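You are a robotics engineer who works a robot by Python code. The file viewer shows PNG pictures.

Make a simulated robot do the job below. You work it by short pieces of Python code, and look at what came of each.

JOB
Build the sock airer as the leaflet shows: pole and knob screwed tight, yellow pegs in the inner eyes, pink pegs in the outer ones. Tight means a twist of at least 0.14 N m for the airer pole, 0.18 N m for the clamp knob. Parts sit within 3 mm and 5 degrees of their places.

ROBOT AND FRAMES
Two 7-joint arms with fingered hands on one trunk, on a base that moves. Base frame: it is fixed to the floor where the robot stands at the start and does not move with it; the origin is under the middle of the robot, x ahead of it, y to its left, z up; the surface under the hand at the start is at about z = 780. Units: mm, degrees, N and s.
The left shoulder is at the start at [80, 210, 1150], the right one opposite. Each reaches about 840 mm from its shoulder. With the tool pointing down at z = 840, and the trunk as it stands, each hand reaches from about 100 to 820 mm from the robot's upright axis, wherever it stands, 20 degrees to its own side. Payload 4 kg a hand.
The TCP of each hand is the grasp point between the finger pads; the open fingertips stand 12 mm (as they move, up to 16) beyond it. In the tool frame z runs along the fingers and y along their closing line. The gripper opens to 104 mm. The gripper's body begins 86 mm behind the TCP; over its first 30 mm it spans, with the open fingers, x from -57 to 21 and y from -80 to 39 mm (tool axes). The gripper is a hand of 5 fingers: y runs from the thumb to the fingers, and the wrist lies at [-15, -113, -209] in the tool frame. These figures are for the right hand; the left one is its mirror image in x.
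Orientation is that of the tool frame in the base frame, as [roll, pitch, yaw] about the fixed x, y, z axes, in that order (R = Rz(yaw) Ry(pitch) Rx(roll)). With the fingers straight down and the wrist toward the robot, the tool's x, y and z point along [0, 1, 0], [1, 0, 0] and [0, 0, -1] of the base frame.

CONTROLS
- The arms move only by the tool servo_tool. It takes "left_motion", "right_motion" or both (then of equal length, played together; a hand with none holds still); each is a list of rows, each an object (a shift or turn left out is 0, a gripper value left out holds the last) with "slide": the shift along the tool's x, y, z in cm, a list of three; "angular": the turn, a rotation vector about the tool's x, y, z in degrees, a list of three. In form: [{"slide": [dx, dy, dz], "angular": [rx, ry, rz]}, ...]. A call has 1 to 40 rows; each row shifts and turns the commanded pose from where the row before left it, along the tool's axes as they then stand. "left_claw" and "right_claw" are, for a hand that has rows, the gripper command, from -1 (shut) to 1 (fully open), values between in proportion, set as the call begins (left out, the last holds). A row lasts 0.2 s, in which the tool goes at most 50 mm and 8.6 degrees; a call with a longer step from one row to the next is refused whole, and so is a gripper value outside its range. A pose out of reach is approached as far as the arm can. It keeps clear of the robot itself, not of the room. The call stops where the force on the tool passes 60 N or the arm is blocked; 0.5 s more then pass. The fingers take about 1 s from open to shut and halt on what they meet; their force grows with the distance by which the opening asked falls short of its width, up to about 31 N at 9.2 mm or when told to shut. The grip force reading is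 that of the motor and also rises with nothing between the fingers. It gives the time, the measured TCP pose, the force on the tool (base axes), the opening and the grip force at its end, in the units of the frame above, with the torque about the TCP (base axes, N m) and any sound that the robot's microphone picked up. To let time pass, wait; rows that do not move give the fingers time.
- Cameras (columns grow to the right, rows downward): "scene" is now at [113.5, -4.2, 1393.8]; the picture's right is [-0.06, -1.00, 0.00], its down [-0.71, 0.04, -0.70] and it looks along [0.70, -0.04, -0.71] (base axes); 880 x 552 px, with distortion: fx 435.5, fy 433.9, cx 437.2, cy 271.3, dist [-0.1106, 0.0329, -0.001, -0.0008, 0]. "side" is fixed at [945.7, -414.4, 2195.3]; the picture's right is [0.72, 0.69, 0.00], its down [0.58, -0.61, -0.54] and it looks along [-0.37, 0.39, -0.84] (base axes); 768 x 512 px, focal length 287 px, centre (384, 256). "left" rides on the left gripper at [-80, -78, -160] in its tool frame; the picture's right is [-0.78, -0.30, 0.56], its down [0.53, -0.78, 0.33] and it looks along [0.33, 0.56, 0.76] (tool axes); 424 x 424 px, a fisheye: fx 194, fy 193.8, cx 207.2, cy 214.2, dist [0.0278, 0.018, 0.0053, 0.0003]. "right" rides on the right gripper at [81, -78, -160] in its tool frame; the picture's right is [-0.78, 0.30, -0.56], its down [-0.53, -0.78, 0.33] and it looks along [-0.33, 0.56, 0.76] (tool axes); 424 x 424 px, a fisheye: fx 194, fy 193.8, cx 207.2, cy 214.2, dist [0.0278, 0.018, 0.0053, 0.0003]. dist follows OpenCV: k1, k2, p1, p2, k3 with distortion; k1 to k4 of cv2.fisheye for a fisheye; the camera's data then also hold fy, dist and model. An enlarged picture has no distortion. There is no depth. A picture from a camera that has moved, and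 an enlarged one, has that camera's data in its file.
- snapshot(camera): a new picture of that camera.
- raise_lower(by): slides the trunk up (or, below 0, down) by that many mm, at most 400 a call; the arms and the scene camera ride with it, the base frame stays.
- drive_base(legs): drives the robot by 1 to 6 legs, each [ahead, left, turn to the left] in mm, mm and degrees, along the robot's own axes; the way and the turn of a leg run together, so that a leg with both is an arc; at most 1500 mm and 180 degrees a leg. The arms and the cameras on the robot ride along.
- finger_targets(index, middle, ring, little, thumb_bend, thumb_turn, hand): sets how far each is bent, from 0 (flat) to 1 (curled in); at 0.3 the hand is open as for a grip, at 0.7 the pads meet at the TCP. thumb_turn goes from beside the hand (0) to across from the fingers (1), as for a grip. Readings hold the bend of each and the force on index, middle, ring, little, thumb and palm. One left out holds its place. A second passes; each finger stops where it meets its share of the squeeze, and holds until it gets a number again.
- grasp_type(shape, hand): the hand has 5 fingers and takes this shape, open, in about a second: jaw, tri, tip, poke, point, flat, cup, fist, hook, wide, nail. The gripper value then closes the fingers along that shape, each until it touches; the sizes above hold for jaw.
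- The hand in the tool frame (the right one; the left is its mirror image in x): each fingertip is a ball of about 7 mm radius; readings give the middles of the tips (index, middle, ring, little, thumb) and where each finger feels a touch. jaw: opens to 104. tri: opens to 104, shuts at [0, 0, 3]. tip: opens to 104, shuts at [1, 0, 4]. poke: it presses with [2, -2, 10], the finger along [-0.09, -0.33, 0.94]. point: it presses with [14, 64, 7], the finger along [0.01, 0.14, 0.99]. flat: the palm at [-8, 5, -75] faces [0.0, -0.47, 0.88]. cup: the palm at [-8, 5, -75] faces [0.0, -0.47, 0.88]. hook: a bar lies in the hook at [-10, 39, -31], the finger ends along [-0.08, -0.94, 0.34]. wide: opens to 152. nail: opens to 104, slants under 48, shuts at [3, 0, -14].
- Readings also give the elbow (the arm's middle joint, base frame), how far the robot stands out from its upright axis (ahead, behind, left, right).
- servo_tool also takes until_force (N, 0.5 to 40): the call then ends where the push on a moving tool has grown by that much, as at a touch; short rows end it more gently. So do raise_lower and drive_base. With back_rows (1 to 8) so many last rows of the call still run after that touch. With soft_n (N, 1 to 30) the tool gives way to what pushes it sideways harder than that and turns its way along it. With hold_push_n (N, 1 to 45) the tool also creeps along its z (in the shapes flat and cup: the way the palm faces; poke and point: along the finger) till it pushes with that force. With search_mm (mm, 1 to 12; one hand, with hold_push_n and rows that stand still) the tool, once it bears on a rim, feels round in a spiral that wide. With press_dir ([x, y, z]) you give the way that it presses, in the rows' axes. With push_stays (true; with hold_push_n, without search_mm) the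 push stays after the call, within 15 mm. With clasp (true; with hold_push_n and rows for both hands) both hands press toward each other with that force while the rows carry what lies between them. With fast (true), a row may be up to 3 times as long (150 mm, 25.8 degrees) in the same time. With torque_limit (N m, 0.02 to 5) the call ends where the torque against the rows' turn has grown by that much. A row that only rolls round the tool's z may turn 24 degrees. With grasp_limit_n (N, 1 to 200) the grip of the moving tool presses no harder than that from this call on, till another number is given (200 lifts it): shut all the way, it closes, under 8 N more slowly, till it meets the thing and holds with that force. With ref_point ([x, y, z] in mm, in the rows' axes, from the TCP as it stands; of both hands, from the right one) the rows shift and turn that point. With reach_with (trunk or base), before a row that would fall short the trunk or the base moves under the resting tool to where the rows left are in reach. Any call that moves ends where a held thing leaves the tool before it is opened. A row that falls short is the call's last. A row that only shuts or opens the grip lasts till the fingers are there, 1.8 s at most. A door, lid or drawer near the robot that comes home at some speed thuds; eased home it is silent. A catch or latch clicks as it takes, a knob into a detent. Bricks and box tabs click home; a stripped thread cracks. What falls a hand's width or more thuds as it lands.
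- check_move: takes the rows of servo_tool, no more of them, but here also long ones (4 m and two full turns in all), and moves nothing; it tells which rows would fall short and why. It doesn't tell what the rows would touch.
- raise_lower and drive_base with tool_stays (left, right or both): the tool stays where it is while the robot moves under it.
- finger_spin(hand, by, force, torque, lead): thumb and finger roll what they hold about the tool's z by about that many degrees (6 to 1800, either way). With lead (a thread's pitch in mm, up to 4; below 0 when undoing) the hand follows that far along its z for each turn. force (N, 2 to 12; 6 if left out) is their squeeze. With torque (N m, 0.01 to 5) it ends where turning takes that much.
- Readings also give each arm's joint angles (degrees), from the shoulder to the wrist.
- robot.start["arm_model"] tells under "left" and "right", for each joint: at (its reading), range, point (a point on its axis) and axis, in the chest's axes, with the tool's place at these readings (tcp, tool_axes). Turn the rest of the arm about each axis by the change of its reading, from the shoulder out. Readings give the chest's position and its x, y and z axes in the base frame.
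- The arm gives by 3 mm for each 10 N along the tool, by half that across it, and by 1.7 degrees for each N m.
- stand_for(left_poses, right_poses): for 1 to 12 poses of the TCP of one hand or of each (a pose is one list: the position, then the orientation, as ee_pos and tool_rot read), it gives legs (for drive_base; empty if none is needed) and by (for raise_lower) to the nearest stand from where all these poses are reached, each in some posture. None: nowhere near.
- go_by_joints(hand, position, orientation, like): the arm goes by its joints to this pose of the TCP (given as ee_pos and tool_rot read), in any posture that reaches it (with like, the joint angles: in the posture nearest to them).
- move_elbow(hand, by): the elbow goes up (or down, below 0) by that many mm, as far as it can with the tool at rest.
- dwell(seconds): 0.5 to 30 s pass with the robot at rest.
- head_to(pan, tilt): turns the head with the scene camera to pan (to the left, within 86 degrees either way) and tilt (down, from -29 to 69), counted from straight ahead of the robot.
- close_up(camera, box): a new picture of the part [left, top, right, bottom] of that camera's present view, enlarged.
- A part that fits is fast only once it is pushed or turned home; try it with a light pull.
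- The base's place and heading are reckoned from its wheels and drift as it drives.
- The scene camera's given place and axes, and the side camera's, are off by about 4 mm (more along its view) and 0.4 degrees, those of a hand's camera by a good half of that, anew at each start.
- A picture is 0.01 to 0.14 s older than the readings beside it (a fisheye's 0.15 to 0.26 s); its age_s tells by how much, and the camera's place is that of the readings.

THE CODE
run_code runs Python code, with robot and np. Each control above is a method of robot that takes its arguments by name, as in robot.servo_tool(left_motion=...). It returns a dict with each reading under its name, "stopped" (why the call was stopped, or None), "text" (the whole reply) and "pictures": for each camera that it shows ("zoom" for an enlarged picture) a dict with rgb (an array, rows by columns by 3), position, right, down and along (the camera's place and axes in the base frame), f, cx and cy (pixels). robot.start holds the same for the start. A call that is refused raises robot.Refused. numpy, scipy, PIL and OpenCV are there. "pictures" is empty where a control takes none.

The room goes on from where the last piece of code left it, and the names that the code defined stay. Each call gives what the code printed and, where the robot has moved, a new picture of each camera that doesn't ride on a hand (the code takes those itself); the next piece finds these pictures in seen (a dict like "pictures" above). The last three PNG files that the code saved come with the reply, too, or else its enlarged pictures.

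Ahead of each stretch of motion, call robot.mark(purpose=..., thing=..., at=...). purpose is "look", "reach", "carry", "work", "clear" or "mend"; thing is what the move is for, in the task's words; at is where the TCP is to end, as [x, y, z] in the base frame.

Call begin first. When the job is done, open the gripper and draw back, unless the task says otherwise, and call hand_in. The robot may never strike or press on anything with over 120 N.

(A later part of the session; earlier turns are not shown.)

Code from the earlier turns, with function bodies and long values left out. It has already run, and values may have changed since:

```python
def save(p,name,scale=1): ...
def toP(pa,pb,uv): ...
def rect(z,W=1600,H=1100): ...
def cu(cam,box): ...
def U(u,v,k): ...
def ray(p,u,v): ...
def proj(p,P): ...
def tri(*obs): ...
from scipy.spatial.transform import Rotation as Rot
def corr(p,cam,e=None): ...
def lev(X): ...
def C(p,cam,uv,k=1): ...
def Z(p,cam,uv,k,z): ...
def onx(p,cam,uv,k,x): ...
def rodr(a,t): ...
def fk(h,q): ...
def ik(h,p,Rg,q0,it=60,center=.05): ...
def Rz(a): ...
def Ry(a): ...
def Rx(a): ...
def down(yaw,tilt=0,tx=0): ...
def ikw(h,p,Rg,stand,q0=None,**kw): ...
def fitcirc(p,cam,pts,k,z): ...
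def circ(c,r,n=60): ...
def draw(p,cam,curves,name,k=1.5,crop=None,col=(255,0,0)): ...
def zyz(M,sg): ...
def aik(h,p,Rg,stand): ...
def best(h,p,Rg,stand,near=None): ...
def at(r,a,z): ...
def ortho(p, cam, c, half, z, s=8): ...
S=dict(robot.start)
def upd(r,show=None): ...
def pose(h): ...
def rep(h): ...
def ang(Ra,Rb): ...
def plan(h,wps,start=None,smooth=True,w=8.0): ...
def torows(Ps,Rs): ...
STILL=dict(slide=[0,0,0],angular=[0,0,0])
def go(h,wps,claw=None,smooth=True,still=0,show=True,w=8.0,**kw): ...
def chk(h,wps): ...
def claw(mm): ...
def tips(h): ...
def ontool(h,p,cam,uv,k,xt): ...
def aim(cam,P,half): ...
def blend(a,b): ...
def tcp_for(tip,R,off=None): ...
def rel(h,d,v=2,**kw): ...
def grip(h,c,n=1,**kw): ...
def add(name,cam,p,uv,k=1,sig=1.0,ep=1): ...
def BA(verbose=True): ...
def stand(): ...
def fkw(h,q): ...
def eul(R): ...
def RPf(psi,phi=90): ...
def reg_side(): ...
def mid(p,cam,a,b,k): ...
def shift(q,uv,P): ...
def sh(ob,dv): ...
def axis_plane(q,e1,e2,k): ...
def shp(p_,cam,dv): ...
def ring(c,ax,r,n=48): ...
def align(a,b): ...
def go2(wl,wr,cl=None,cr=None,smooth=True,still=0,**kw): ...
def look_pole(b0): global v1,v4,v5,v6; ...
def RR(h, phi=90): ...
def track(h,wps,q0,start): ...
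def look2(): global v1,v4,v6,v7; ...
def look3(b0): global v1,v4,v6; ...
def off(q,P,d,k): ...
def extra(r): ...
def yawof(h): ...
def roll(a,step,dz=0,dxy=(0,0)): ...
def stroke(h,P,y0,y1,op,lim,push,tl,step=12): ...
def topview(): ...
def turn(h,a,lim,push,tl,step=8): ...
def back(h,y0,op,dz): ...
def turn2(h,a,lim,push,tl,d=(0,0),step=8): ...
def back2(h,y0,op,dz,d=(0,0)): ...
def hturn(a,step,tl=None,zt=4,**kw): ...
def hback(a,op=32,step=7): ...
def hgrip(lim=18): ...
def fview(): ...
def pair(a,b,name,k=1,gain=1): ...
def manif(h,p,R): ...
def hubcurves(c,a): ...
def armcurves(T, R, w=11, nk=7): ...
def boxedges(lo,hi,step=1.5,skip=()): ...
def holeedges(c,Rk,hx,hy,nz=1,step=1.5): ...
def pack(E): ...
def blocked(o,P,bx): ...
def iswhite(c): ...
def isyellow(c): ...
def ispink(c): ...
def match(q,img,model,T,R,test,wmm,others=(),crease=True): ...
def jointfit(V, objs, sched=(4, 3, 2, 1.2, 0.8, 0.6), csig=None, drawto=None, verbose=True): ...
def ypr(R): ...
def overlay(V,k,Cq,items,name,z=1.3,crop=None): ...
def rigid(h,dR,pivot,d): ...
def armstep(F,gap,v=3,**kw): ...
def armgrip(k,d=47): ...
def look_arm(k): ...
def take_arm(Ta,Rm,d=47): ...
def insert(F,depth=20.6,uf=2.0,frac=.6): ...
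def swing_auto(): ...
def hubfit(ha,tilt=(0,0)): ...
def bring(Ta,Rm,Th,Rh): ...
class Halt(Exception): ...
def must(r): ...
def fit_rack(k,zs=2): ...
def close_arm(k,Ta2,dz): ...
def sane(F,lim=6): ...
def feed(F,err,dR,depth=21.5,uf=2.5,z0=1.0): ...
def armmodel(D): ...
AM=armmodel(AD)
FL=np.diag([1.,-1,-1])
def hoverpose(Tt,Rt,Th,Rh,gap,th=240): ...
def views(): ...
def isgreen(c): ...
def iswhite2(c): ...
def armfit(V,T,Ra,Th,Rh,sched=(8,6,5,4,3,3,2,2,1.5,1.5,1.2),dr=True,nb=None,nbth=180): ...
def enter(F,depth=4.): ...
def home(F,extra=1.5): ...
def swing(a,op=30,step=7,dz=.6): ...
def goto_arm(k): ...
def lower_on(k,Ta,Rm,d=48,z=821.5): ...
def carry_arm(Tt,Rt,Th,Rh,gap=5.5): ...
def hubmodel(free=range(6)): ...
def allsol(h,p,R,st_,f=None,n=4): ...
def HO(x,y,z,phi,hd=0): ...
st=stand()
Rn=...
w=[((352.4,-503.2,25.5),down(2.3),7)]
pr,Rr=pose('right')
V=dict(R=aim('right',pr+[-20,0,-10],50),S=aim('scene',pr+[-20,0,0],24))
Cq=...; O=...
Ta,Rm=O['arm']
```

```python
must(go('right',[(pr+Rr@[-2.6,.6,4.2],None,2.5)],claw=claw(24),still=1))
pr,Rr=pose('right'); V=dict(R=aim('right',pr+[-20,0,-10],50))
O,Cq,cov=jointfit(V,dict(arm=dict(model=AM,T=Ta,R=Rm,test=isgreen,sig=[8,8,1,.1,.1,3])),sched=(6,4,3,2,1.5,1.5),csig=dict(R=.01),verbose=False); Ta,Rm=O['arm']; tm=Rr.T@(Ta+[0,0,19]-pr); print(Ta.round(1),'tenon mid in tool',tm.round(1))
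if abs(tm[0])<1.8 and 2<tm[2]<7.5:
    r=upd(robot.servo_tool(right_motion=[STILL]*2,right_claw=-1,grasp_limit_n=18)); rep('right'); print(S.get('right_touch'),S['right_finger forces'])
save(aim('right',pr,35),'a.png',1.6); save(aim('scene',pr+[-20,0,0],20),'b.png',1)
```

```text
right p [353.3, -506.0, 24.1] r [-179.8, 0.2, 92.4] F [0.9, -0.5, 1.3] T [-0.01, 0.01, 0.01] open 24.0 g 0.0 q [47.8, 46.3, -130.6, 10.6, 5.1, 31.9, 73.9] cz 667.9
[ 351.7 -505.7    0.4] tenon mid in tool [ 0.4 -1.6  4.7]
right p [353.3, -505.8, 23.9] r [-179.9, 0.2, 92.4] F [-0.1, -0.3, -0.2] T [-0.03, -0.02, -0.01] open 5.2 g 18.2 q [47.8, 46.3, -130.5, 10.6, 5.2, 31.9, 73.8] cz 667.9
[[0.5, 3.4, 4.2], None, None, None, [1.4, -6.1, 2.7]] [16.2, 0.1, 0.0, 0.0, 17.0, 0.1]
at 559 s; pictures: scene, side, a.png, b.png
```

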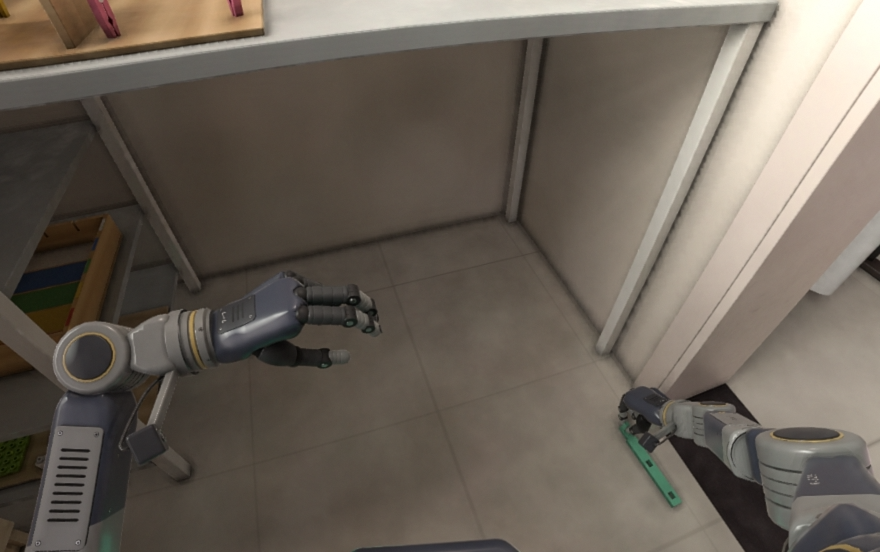

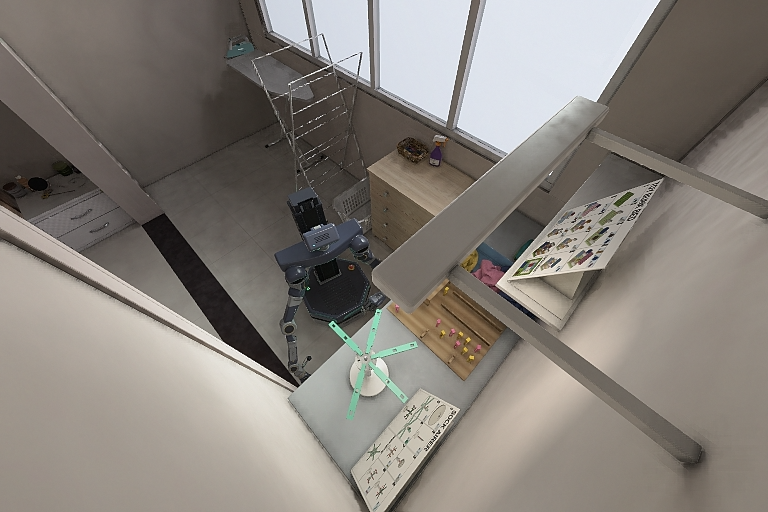

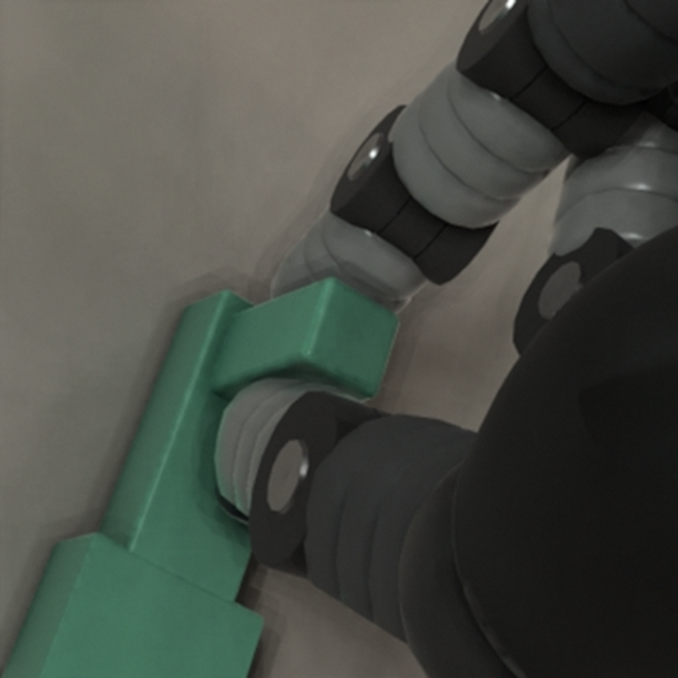

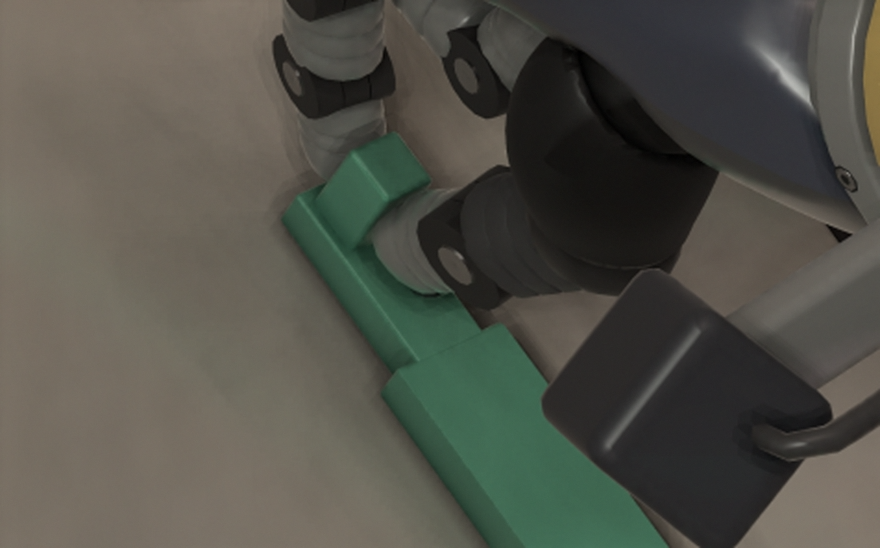

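```python
pr,Rr=pose('right')
must(go('right',[(pr+[0,0,10],None,4),(pr+[-5,5,45],None,10)],still=1)); print(S.get('right_touch'),S['right_mean force'])
pr,Rr=pose('right'); V=dict(R=aim('right',pr+[-45,0,-15],85))
O,Cq,cov=jointfit(V,dict(arm=dict(model=AM,T=Ta+[-5,5,45],R=Rm,test=isgreen,sig=[3,3,3,5,5,5])),sched=(10,8,6,4,3,2,1.5,1.5),csig=dict(R=.01)); Ta,Rm=O['arm']
TtR=Rr.T@(Ta-pr); RtR=Rr.T@Rm; print(TtR.round(1),ypr(Rm)); overlay(V,'R',Cq,[(AM,*O['arm'])],'a.png',1.8)
phi=-70; RaH=Rx(phi); TH=np.array([440.,-60,470])     # arm pose at hand-over (T = top above tenon)
RnH=RaH@RtR.T; pnH=TH-RnH@TtR
rv=Rot.from_matrix(RnH@Rr.T).as_rotvec(); print(np.degrees(rv).round())
Rf=lambda f:Rot.from_rotvec(rv*f).as_matrix()@Rr
wr=[((345,-480,200),Rf(.1),25),((380,-380,370),Rf(.45),30),((430,-160,460),Rf(.9),30),(pnH,RnH,20)]
for q,e,m,E in track('right',wr,S['right_joint angles'],(pr,Rr))[::3]: print('R',np.round(q),np.round(e,1),round(m),E.round())
chk('right',wr)
pLH=TH+RaH@[-48,0,-1.8]; RLH=RaH@FL; print(pLH,pnH,allsol('left',pLH,RLH,stand(),n=3))
```

```text
right p [347.7, -500.5, 67.0] r [179.9, 0.0, 92.8] F [0.8, 0.6, -0.3] T [0.01, 0.0, 0.04] open 5.2 g 18.0 q [60.9, 56.9, -133.3, 36.5, -5.4, 21.0, 80.4] cz 668.0
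[[0.6, 4.2, 4.0], None, None, None, [-0.2, -5.8, 2.9]] [0.03, 0.04, 0.72]
fit [('arm', 'R', 151, 0.11)]
cam {'R': array([ 0., -0., -0.])}
[ 1.5 -1.8 21.3] [-179.4   -0.     3.8]
[109.   4.  -3.]
R [  62.   56. -130.   36.  -13.   21.   84.] 0.0 17 [  61. -439.  507.]
R [  68.   62. -128.   48.  -30.   22.  101.] 0.0 19 [  36. -457.  534.]
R [  73.   70. -126.   60.  -38.   26.  116.] 0.0 21 [  13. -475.  577.]
R [  75.   76. -121.   65.  -38.   39.  127.] 0.0 26 [   2. -481.  602.]
R [  74.   78. -115.   67.  -30.   51.  136.] 0.0 32 [   2. -484.  614.]
R [  73.   79. -114.   70.  -19.   56.  143.] 0.0 29 [  10. -485.  618.]
R [  70.   76. -116.   74.   -6.   55.  144.] 0.0 28 [  25. -482.  603.]
R [  66.   71. -117.   79.    7.   51.  143.] 0.0 29 [  47. -473.  576.]
R [  60.   63. -117.   82.   17.   48.  138.] 0.0 30 [  71. -455.  539.]
R [  55.   56. -115.   81.   22.   46.  133.] 0.0 32 [  89. -432.  507.]
29 every row is in reach
right fingertips at the last pose, as now bent (base frame): [[450.0, -76.0, 464.0], [440.0, -132.0, 435.0], [437.0, -133.0, 416.0], [436.0, -134.0, 403.0], [431.0, -76.0, 463.0]]
[392.  -61.7 469.4] [441.7 -79.6 461.5] [(array([  3.,   2.,   3.,  97., 105., -79., -83.]), 36, array([118., 219., 366.])), (array([ 80.,  21., -93.,  97., 128., -60., -93.]), 27, array([152., 326., 387.])), (array([  74.,   42., -106.,   97.,  159.,  -48., -114.]), 5, array([213., 403., 447.])), (array([  51.,   78., -133.,   97., -131.,  -58., -165.]), 7, array([355., 405., 619.]))]
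at 561 s; pictures: scene, side, a.png
```

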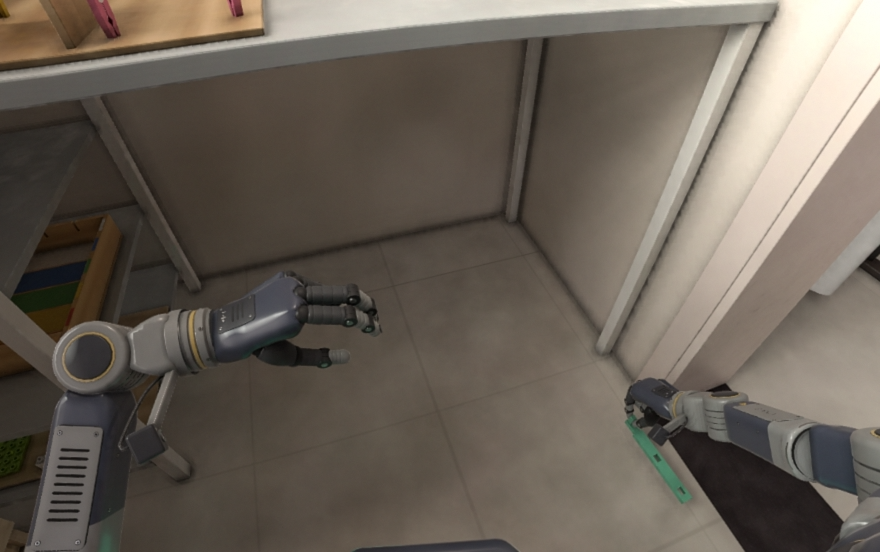

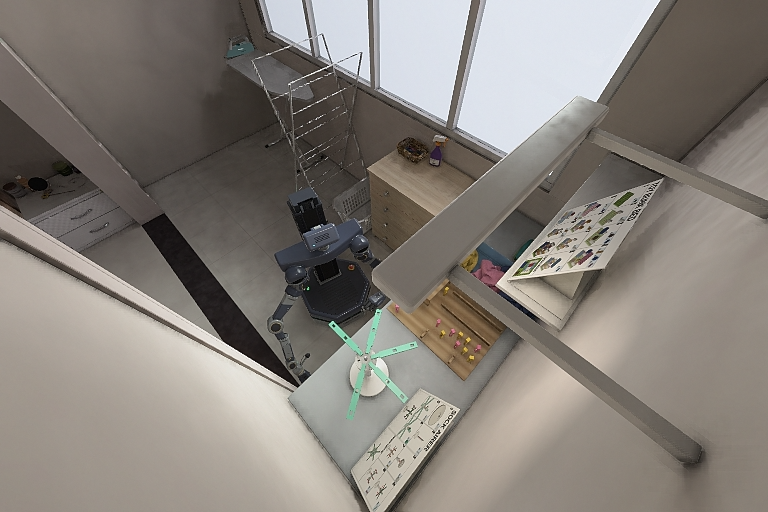

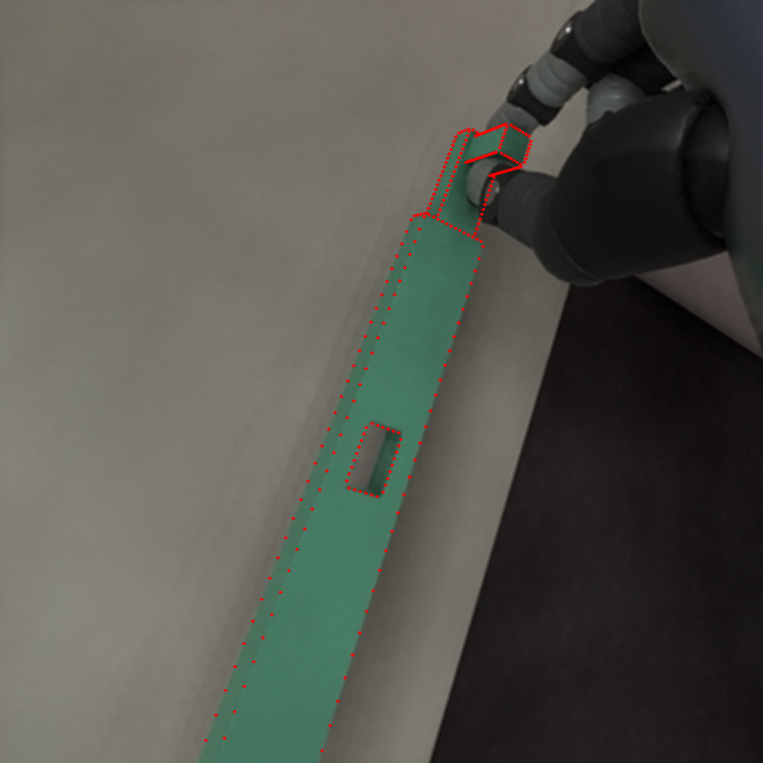

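```python
phi=-62; RaH=Rx(phi); TH=np.array([440.,-58,472]); RnH=RaH@RtR.T; pnH=TH-RnH@TtR
rv=Rot.from_matrix(RnH@Rr.T).as_rotvec()
wr=[((345,-480,200),Rf(.1),25),((380,-380,370),Rf(.45),30),((430,-160,460),Rf(.9),30),(pnH,RnH,20)]
pLH=TH+RaH@[-48,0,-1.8]; RLH=RaH@FL
robot.mark(purpose='mend',thing='fallen green arm',at=[float(x) for x in pnH])
go2([(pLH-RLH[:,2]*55,RLH,4)],wr,cl=claw(44),still=2); must(S); print(S.get('right_touch'))
pr,Rr=pose('right'); pl,Rl=pose('left')
def hoviews():
    return dict(L=aim('left',TH+RaH@[-85,0,0],85),S=aim('scene',TH+RaH@[-70,0,0],75))
V=hoviews()
O,Cq,cov=jointfit(V,dict(arm=dict(model=AM,T=pr+Rr@TtR,R=Rr@RtR,test=isgreen,sig=[5,5,5,5,5,5])),sched=(14,12,10,8,6,4,3,2,1.5,1.5),csig=dict(L=.01,S=3)); Ta,Rm=O['arm']
print(Ta.round(1),ypr(Rm),'in left tool',(Rl.T@(Ta-pl)).round(1),ypr(Rl.T@Rm@FL))
overlay(V,'L',Cq,[(AM,*O['arm'])],'a.png',1.8); overlay(V,'S',Cq,[(AM,*O['arm'])],'b.png',1.2)
```

```text
left p [391.7, -10.6, 497.7] r [117.9, 0.1, 0.1] F [0.2, -0.1, -0.6] T [-0.01, 0.02, -0.05] open 42.8 g 0.0 q [74.4, 13.0, -65.9, 106.5, 107.4, -77.1, -69.9] cz 663.1
right p [443.0, -76.9, 460.5] r [-1.7, -62.6, -88.2] F [0.2, 0.2, 0.0] T [0.0, -0.04, 0.02] open 4.4 g 18.1 q [51.7, 47.9, -112.0, 77.2, 23.4, 50.2, 133.0] cz 663.1
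[[1.5, 4.6, 3.7], None, None, None, [1.6, -5.8, 3.1]]
fit [('arm', 'L', 112, 0.1), ('arm', 'S', 237, 0.2)]
cam {'L': array([ 0., -0., -0.]), 'S': array([-4. ,  1.7,  2. ])}
[439.4 -56.8 474.8] [-66.6  -1.3   4.4] in left tool [47.7  1.5 51.6] [-4.5  4.5 -0.8]
at 567 s; pictures: scene, side, a.png, b.png
```

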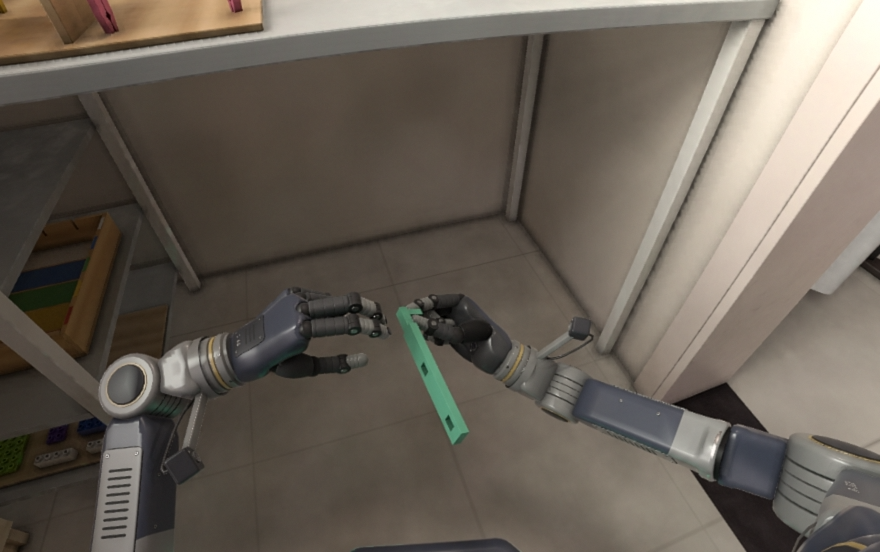

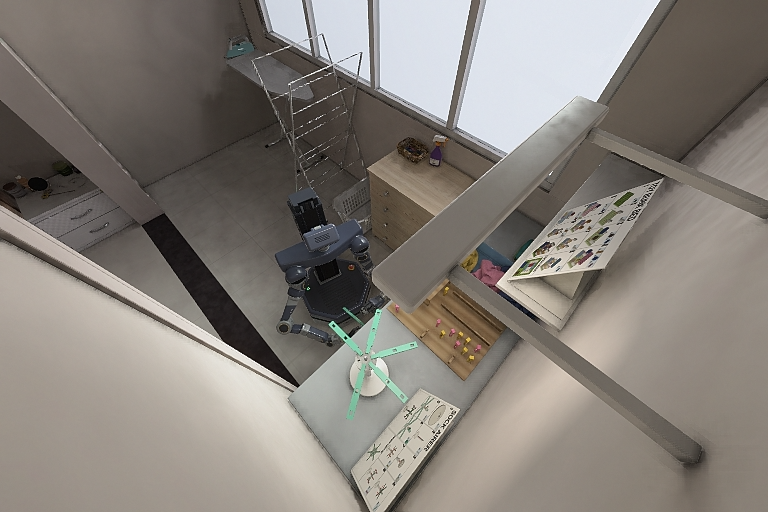

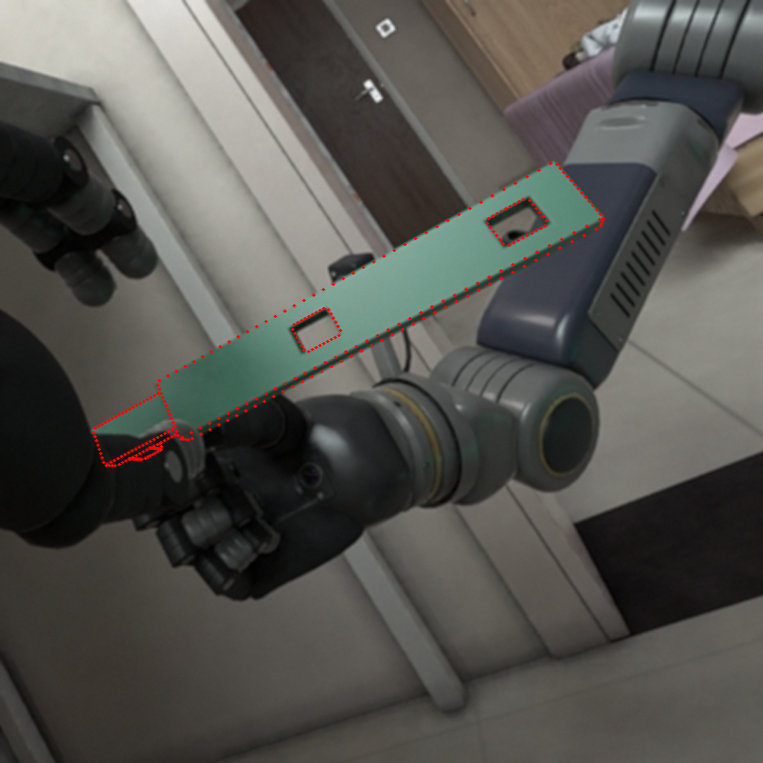

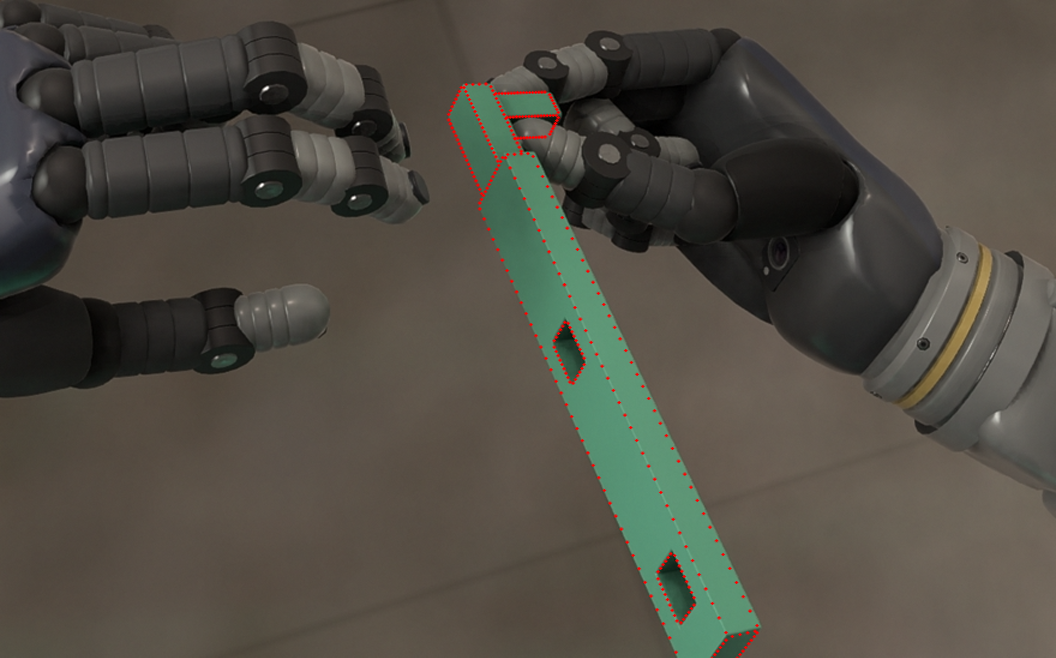

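```python
Rg=Rm@FL; pg=Ta-Rg@[49,-1.3,-1.8]
must(go('left',[(pg-Rg[:,2]*20,Rg,14),(pg,Rg,6)],claw=claw(36),still=1))
pl,Rl=pose('left'); V=hoviews()
O,Cq,cov=jointfit(V,dict(arm=dict(model=AM,T=Ta,R=Rm,test=isgreen,sig=[3,3,3,2,2,2])),sched=(6,4,3,2,1.5,1.5),csig=dict(L=.01,S=3)); Ta,Rm=O['arm']
print('in left tool',(Rl.T@(Ta-pl)).round(1),ypr(Rl.T@Rm@FL))
v=aim('scene',pl,30); draw(shp(v,'scene',Cq['S']['position']-corr(V['S'],'scene')['position']),'none',[t for t in tips('left')[[0,1,4]]],'b.png',1.2); overlay(V,'L',Cq,[(AM,*O['arm'])],'a.png',1.8)
```

```text
left p [390.5, -63.6, 474.8] r [113.5, -1.3, 4.3] F [0.0, -0.1, -1.0] T [0.0, 0.02, 0.01] open 35.5 g 0.1 q [79.5, -0.4, -74.3, 103.5, 100.0, -74.2, -81.1] cz 664.8
fit [('arm', 'L', 150, 0.07), ('arm', 'S', 149, 0.19)]
cam {'L': array([ 0., -0.,  0.]), 'S': array([-0.7,  0.7, -2.2])}
in left tool [49.3 -3.1 -1.5] [ 0.1 -0.7  0.1]
at 569 s; pictures: scene, side, b.png, a.png
```

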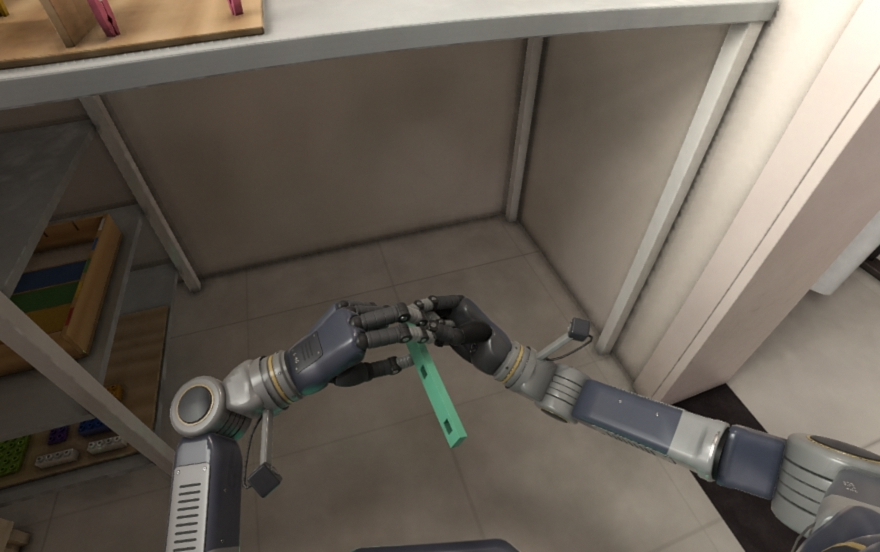

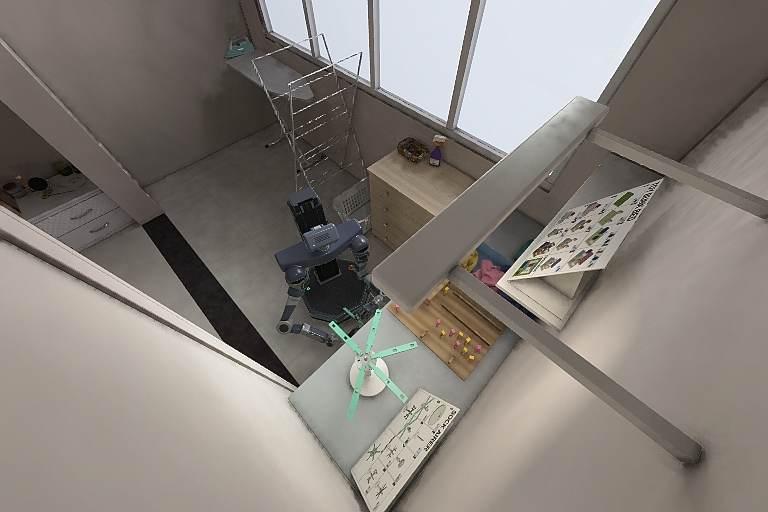

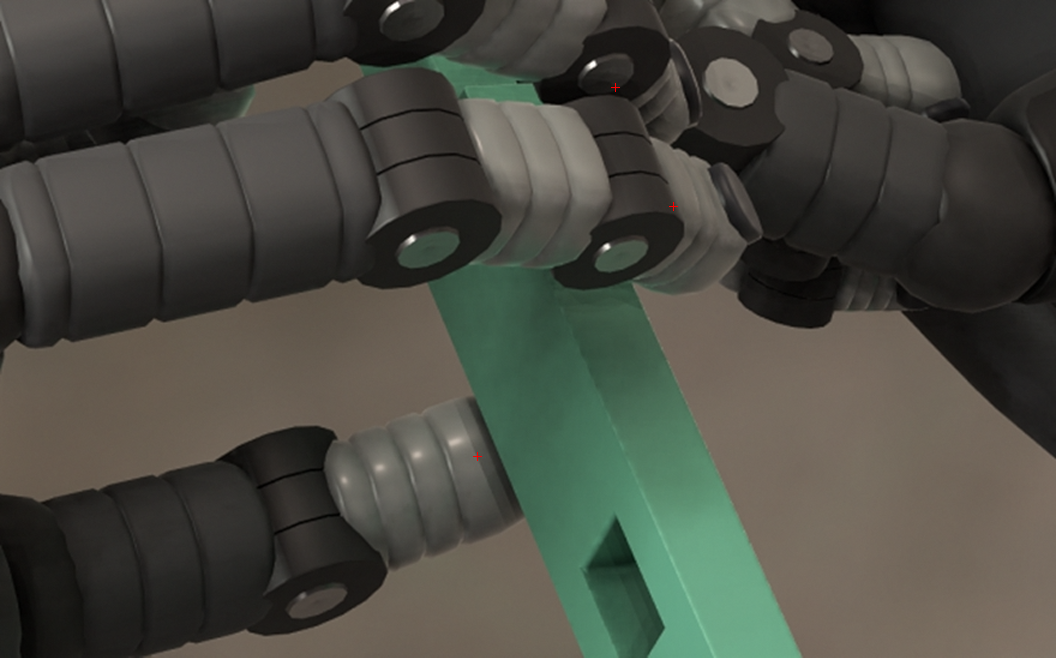

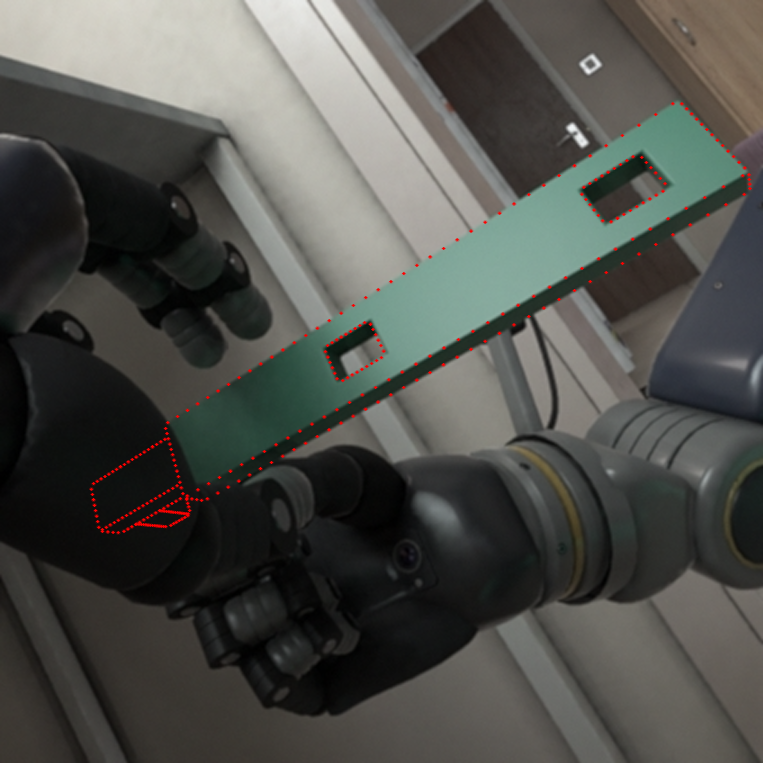

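```python
must(go('left',[(pl+Rl@[0,-1.8,0],None,2)],claw=-1,grasp_limit_n=18,smooth=False,still=3)); rep('right'); print(S['left_touch'],S['left_finger forces'],S['left_fingertips'],S['right_touch'])
pl,Rl=pose('left'); V=hoviews()
O,Cq,cov=jointfit(V,dict(arm=dict(model=AM,T=Ta,R=Rm,test=isgreen,sig=[3,3,3,2,2,2])),sched=(6,4,3,2,1.5,1.5),csig=dict(L=.01,S=3)); Ta,Rm=O['arm']
print('in left tool',(Rl.T@(Ta-pl)).round(1),ypr(Rl.T@Rm@FL))
save(aim('scene',pl,25),'b.png',1.1); save(aim('right',pl,40),'a.png',1.6)
```

```text
left p [390.4, -63.4, 473.9] r [113.5, -1.3, 4.4] F [0.4, -0.2, 1.3] T [0.0, -0.01, -0.01] open 16.4 g 18.0 q [79.7, -0.8, -74.0, 103.3, 99.8, -74.7, -81.3] cz 664.8
right p [443.0, -76.9, 460.7] r [-1.7, -62.6, -88.2] F [-0.1, 0.2, -0.7] T [0.01, -0.02, 0.02] open 4.6 g 18.7 q [51.5, 47.7, -112.0, 76.7, 23.3, 50.6, 132.9] cz 664.8
[[-8.2, 9.0, 4.1], [9.7, 8.8, 4.8], None, None, [-0.4, -13.0, 3.0]] [5.4, 6.4, 0.0, 0.0, 12.0, 0.1] [[-9.2, 13.1, 3.8], [9.2, 13.9, 3.4], [25.4, -6.7, -56.6], [36.5, -8.1, -64.0], [0.7, -17.8, 3.2]] [[1.1, 4.6, 4.2], None, None, None, [1.1, -5.5, 3.1]]
fit [('arm', 'L', 138, 0.08), ('arm', 'S', 173, 0.18)]
cam {'L': array([ 0., -0., -0.]), 'S': array([-2.4,  3.5,  1.9])}
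in left tool [50.6 -1.3 -4.5] [1.1 0.2 1.8]
at 571 s; pictures: scene, side, b.png, a.png
```

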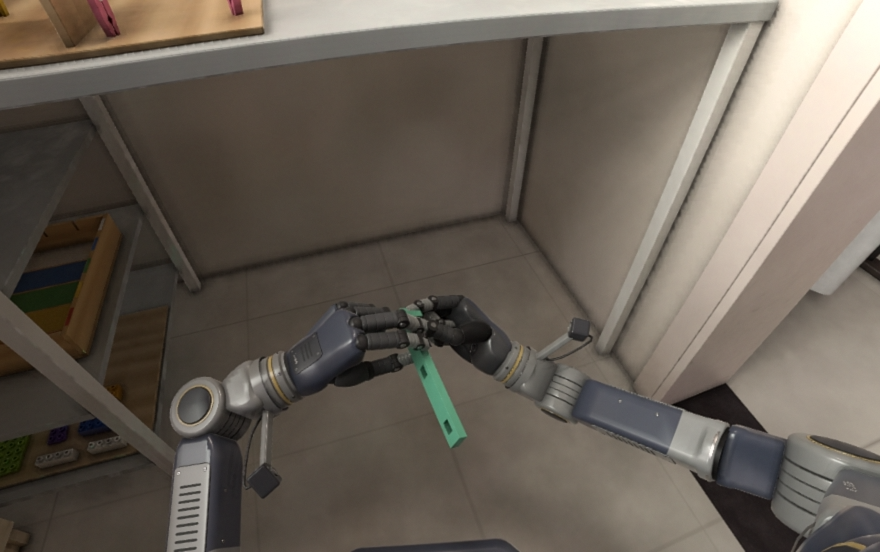

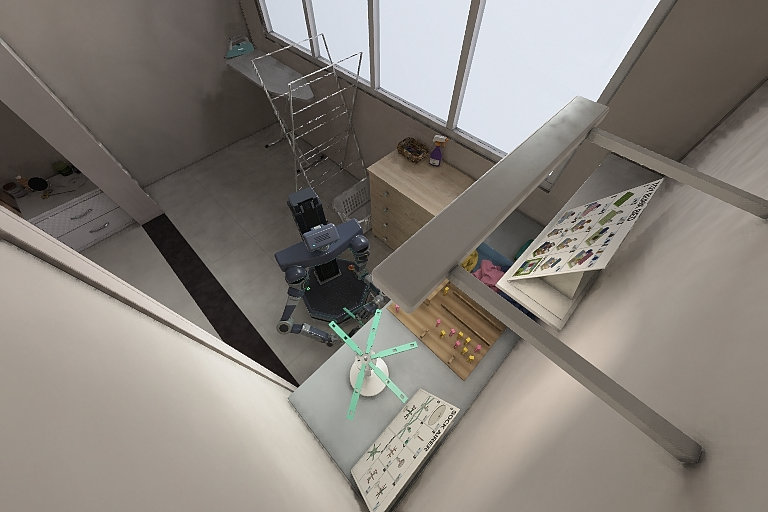

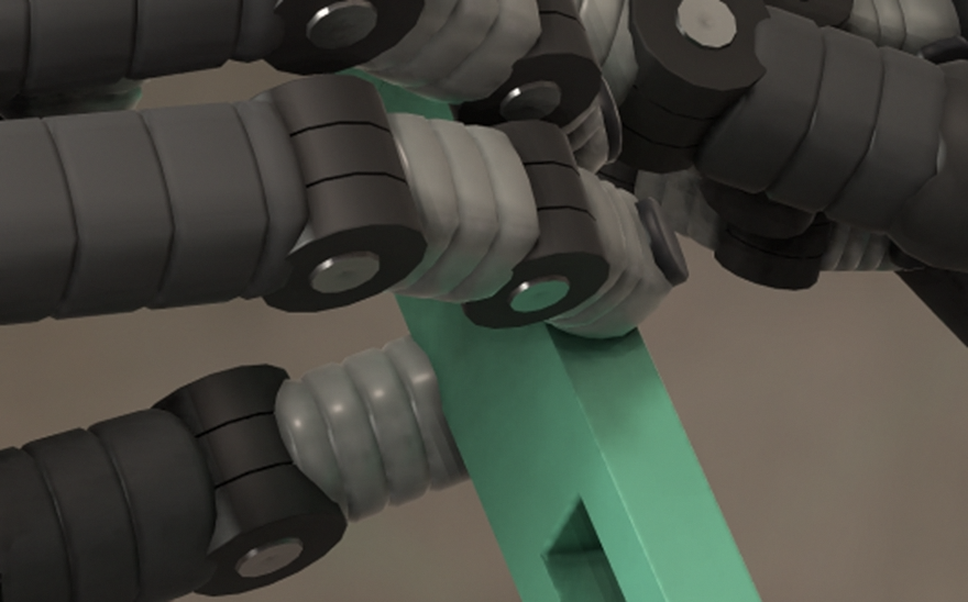

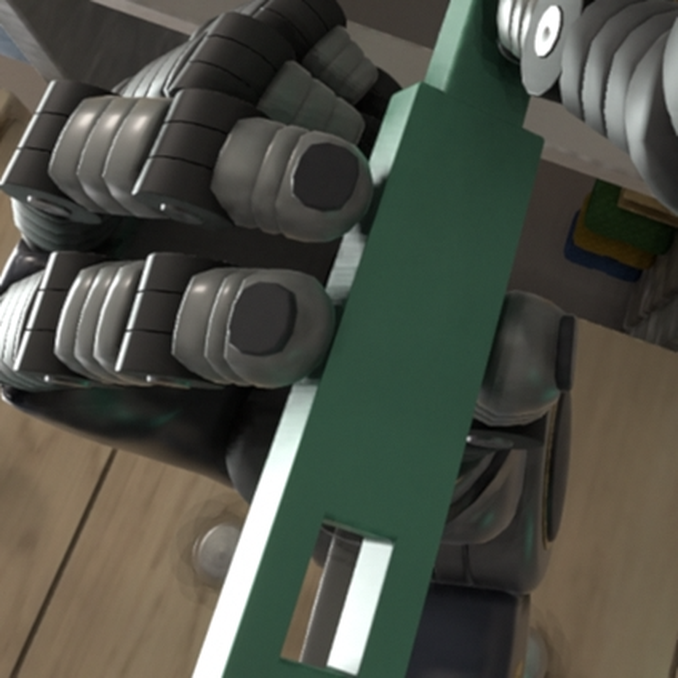

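```python
pr,Rr=pose('right')
must(upd(robot.servo_tool(left_motion=[STILL]*2)))
must(go('right',[(pr-Rr[:,2]*1,None,1),(pr-Rr[:,2]*6,None,3),(pr-Rr[:,2]*70,None,25)],claw=claw(24),smooth=False)); print(S['left_touch'],S['left_finger forces'])
must(upd(robot.raise_lower(by=400))); must(upd(robot.raise_lower(by=160))); rep('both'); print(S['left_touch'])
pl,Rl=pose('left'); pr,Rr=pose('right')
V=dict(L=aim('left',pl+Rl@[-45,0,0],90))
O,Cq,cov=jointfit(V,dict(arm=dict(model=AM,T=pl+Rl@[50,-1.5,-3],R=Rl@FL,test=isgreen,sig=[3,3,3,3,3,3])),sched=(8,6,4,3,2,1.5,1.5),csig=dict(L=.01)); Ta,Rm=O['arm']
Tt=Rl.T@(Ta-pl); Rt=Rl.T@Rm; print(Tt.round(1),ypr(Rt@FL))
dv=Rz(-14.8)@[262,0,0]
wl=[(pl+[10,-20,60],Rz(20)@Rx(-30)@FL,30),(np.array([700,-260,1185])-dv,down(-28),35)]
wr=[(np.array([500,-330,900])-dv,down(0,0,-60),35)]
for q,e,m,E in track('right',wr,S['right_joint angles'],(pr,Rr))[::3]: print('R',np.round(q),np.round(e,1),round(m),E.round())
for q,e,m,E in track('left',wl,S['left_joint angles'],(pl,Rl))[::3]: print('L',np.round(q),np.round(e,1),round(m),E.round())
chk('left',wl); chk('right',wr)
```

```text
right p [441.0, -139.5, 430.3] r [-1.7, -62.6, -88.2] F [0.1, -0.5, 0.4] T [0.0, 0.01, 0.0] open 24.0 g 0.1 q [53.7, 49.8, -114.5, 66.5, 21.9, 62.4, 138.1] cz 664.8
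[[-9.0, 9.5, 3.4], [9.7, 9.3, 3.8], None, None, [-0.5, -12.4, 2.7]] [8.0, 9.4, 0.0, 0.0, 17.7, 0.0]
left p [391.1, -63.2, 1031.6] r [113.5, -1.3, 4.4] F [0.6, -0.1, -0.9] T [0.03, 0.04, 0.02] open 15.1 g 18.5 q [74.5, -0.5, -69.0, 103.4, 100.1, -74.4, -81.2] cz 1224.8
right p [441.4, -139.5, 989.8] r [-1.7, -62.6, -88.2] F [0.0, -0.4, -0.8] T [0.04, 0.0, 0.0] open 24.0 g 0.1 q [53.7, 50.2, -115.1, 66.8, 22.7, 62.3, 137.7] cz 1224.8
[[-9.3, 8.0, 3.5], [9.1, 8.9, 3.6], None, None, [-0.9, -13.6, 2.9]]
fit [('arm', 'L', 131, 0.08)]
cam {'L': array([ 0., -0.,  0.])}
[48.7 -2.9 -5.1] [ 1.1  0.5 -1.7]
R [  54.   50. -115.   67.   22.   62.  138.] 0.0 32 [  87. -413. 1036.]
R [  66.   52. -119.   77.   16.   53.  127.] 0.0 28 [  37. -429. 1044.]
R [  85.   54. -126.   91.   10.   41.  109.] 0.0 21 [ -39. -433. 1058.]
R [ 100.   58. -135.  102.   14.   33.   80.] 0.0 7 [-107. -420. 1077.]
R [ 107.   65. -147.  109.   40.   37.   31.] 11.0 0 [-139. -420. 1113.]
R [ 107.   69. -147.  112.   53.   52.   -8.] 147.1 0 [-142. -425. 1129.]
R [ 107.   68. -147.  111.   53.   66.  -28.] 240.1 0 [-142. -424. 1127.]
L [ 69.  -1. -63. 103. 100. -75. -81.] 0.0 38 [104. 217. 924.]
L [ 54.   7. -55. 117.  79. -66. -55.] 0.0 30 [134. 245. 924.]
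L [ 33.  37. -52. 124.  50. -72.  -2.] 0.0 23 [284. 286. 977.]
L [ 11.  64. -49. 113.  39. -92.  33.] 0.0 23 [ 389.  217. 1078.]
L [  -2.   87.  -54.   88.   46. -103.   52.] 0.0 12 [ 416.  144. 1196.]
14 every row is in reach
left fingertips at the last pose, as now bent (base frame): [[454.0, -207.0, 1183.0], [461.0, -192.0, 1183.0], [454.0, -170.0, 1252.0], [459.0, -159.0, 1257.0], [429.0, -186.0, 1184.0]]
18 every row is in reach
right fingertips at the last pose, as now bent (base frame): [[259.0, -263.0, 915.0], [202.0, -272.0, 922.0], [194.0, -288.0, 923.0], [188.0, -299.0, 924.0], [239.0, -263.0, 882.0]]
at 582 s; pictures: scene, side, 1032_zoom.png
```

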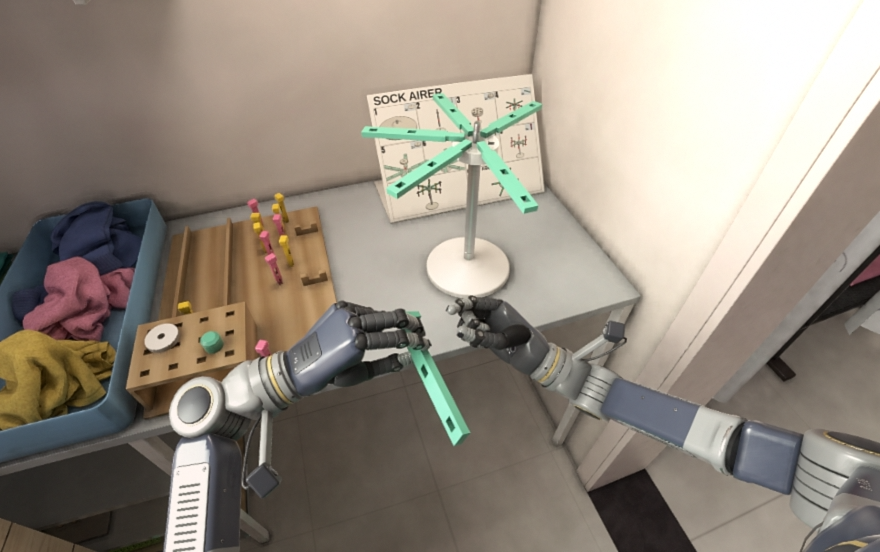

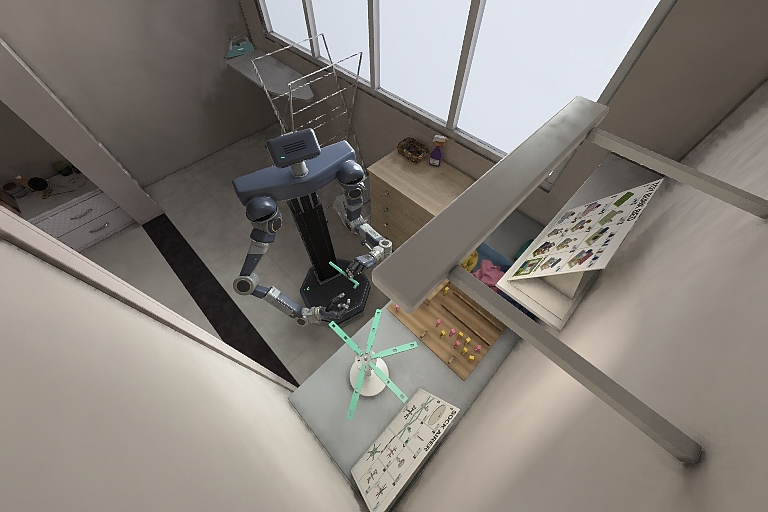

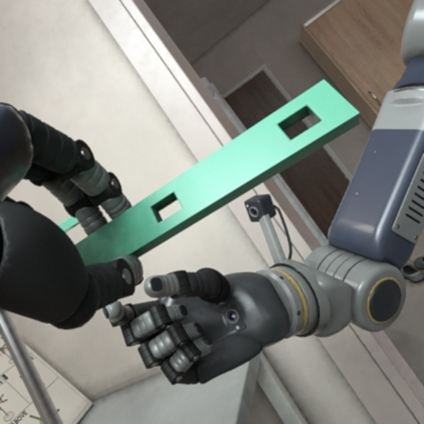

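```python
import inspect
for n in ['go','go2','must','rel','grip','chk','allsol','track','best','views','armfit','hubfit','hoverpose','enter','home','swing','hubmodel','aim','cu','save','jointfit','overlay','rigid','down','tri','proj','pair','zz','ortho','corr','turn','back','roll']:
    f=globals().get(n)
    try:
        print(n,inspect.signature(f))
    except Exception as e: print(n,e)
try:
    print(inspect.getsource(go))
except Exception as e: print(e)
print(pose('left'),pose('right'))
print(wl,wr)
print(Tt,Rt)
print(stand())
```

```text
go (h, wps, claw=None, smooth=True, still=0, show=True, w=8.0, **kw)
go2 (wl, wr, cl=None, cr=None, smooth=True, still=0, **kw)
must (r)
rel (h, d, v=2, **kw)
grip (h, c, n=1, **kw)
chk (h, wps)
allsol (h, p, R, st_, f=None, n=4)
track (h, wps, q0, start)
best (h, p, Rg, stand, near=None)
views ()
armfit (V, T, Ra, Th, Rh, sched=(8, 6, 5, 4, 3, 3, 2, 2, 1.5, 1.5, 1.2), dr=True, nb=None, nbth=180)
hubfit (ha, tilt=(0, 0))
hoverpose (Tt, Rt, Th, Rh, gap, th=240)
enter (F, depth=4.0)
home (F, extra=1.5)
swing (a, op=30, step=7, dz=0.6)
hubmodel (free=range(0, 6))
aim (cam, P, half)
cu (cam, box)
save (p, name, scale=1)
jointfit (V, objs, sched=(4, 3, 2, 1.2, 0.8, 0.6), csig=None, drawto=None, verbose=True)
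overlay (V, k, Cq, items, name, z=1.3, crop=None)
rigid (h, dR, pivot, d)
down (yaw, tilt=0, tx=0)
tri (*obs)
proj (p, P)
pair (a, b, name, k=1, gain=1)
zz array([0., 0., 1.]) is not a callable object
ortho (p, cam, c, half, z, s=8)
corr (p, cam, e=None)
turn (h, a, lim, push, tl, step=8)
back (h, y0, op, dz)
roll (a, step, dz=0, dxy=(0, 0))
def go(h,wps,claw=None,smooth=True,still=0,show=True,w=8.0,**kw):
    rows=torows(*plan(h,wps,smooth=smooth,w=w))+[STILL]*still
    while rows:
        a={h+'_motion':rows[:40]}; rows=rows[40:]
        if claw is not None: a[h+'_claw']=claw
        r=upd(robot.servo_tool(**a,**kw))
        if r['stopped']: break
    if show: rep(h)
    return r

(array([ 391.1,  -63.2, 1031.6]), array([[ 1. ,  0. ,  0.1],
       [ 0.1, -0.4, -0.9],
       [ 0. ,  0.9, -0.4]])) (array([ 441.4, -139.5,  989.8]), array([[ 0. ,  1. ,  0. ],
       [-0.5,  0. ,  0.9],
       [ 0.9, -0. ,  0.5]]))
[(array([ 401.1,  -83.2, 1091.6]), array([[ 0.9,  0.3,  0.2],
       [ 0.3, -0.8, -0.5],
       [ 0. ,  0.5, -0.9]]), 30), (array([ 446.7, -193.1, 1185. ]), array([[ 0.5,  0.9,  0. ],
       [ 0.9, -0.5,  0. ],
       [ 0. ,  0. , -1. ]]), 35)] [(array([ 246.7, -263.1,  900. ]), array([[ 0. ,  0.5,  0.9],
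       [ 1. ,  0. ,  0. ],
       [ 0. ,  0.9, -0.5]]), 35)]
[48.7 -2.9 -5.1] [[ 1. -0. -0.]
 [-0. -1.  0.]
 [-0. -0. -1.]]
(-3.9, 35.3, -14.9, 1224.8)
at 582 s; pictures: none, as the robot has not moved
```

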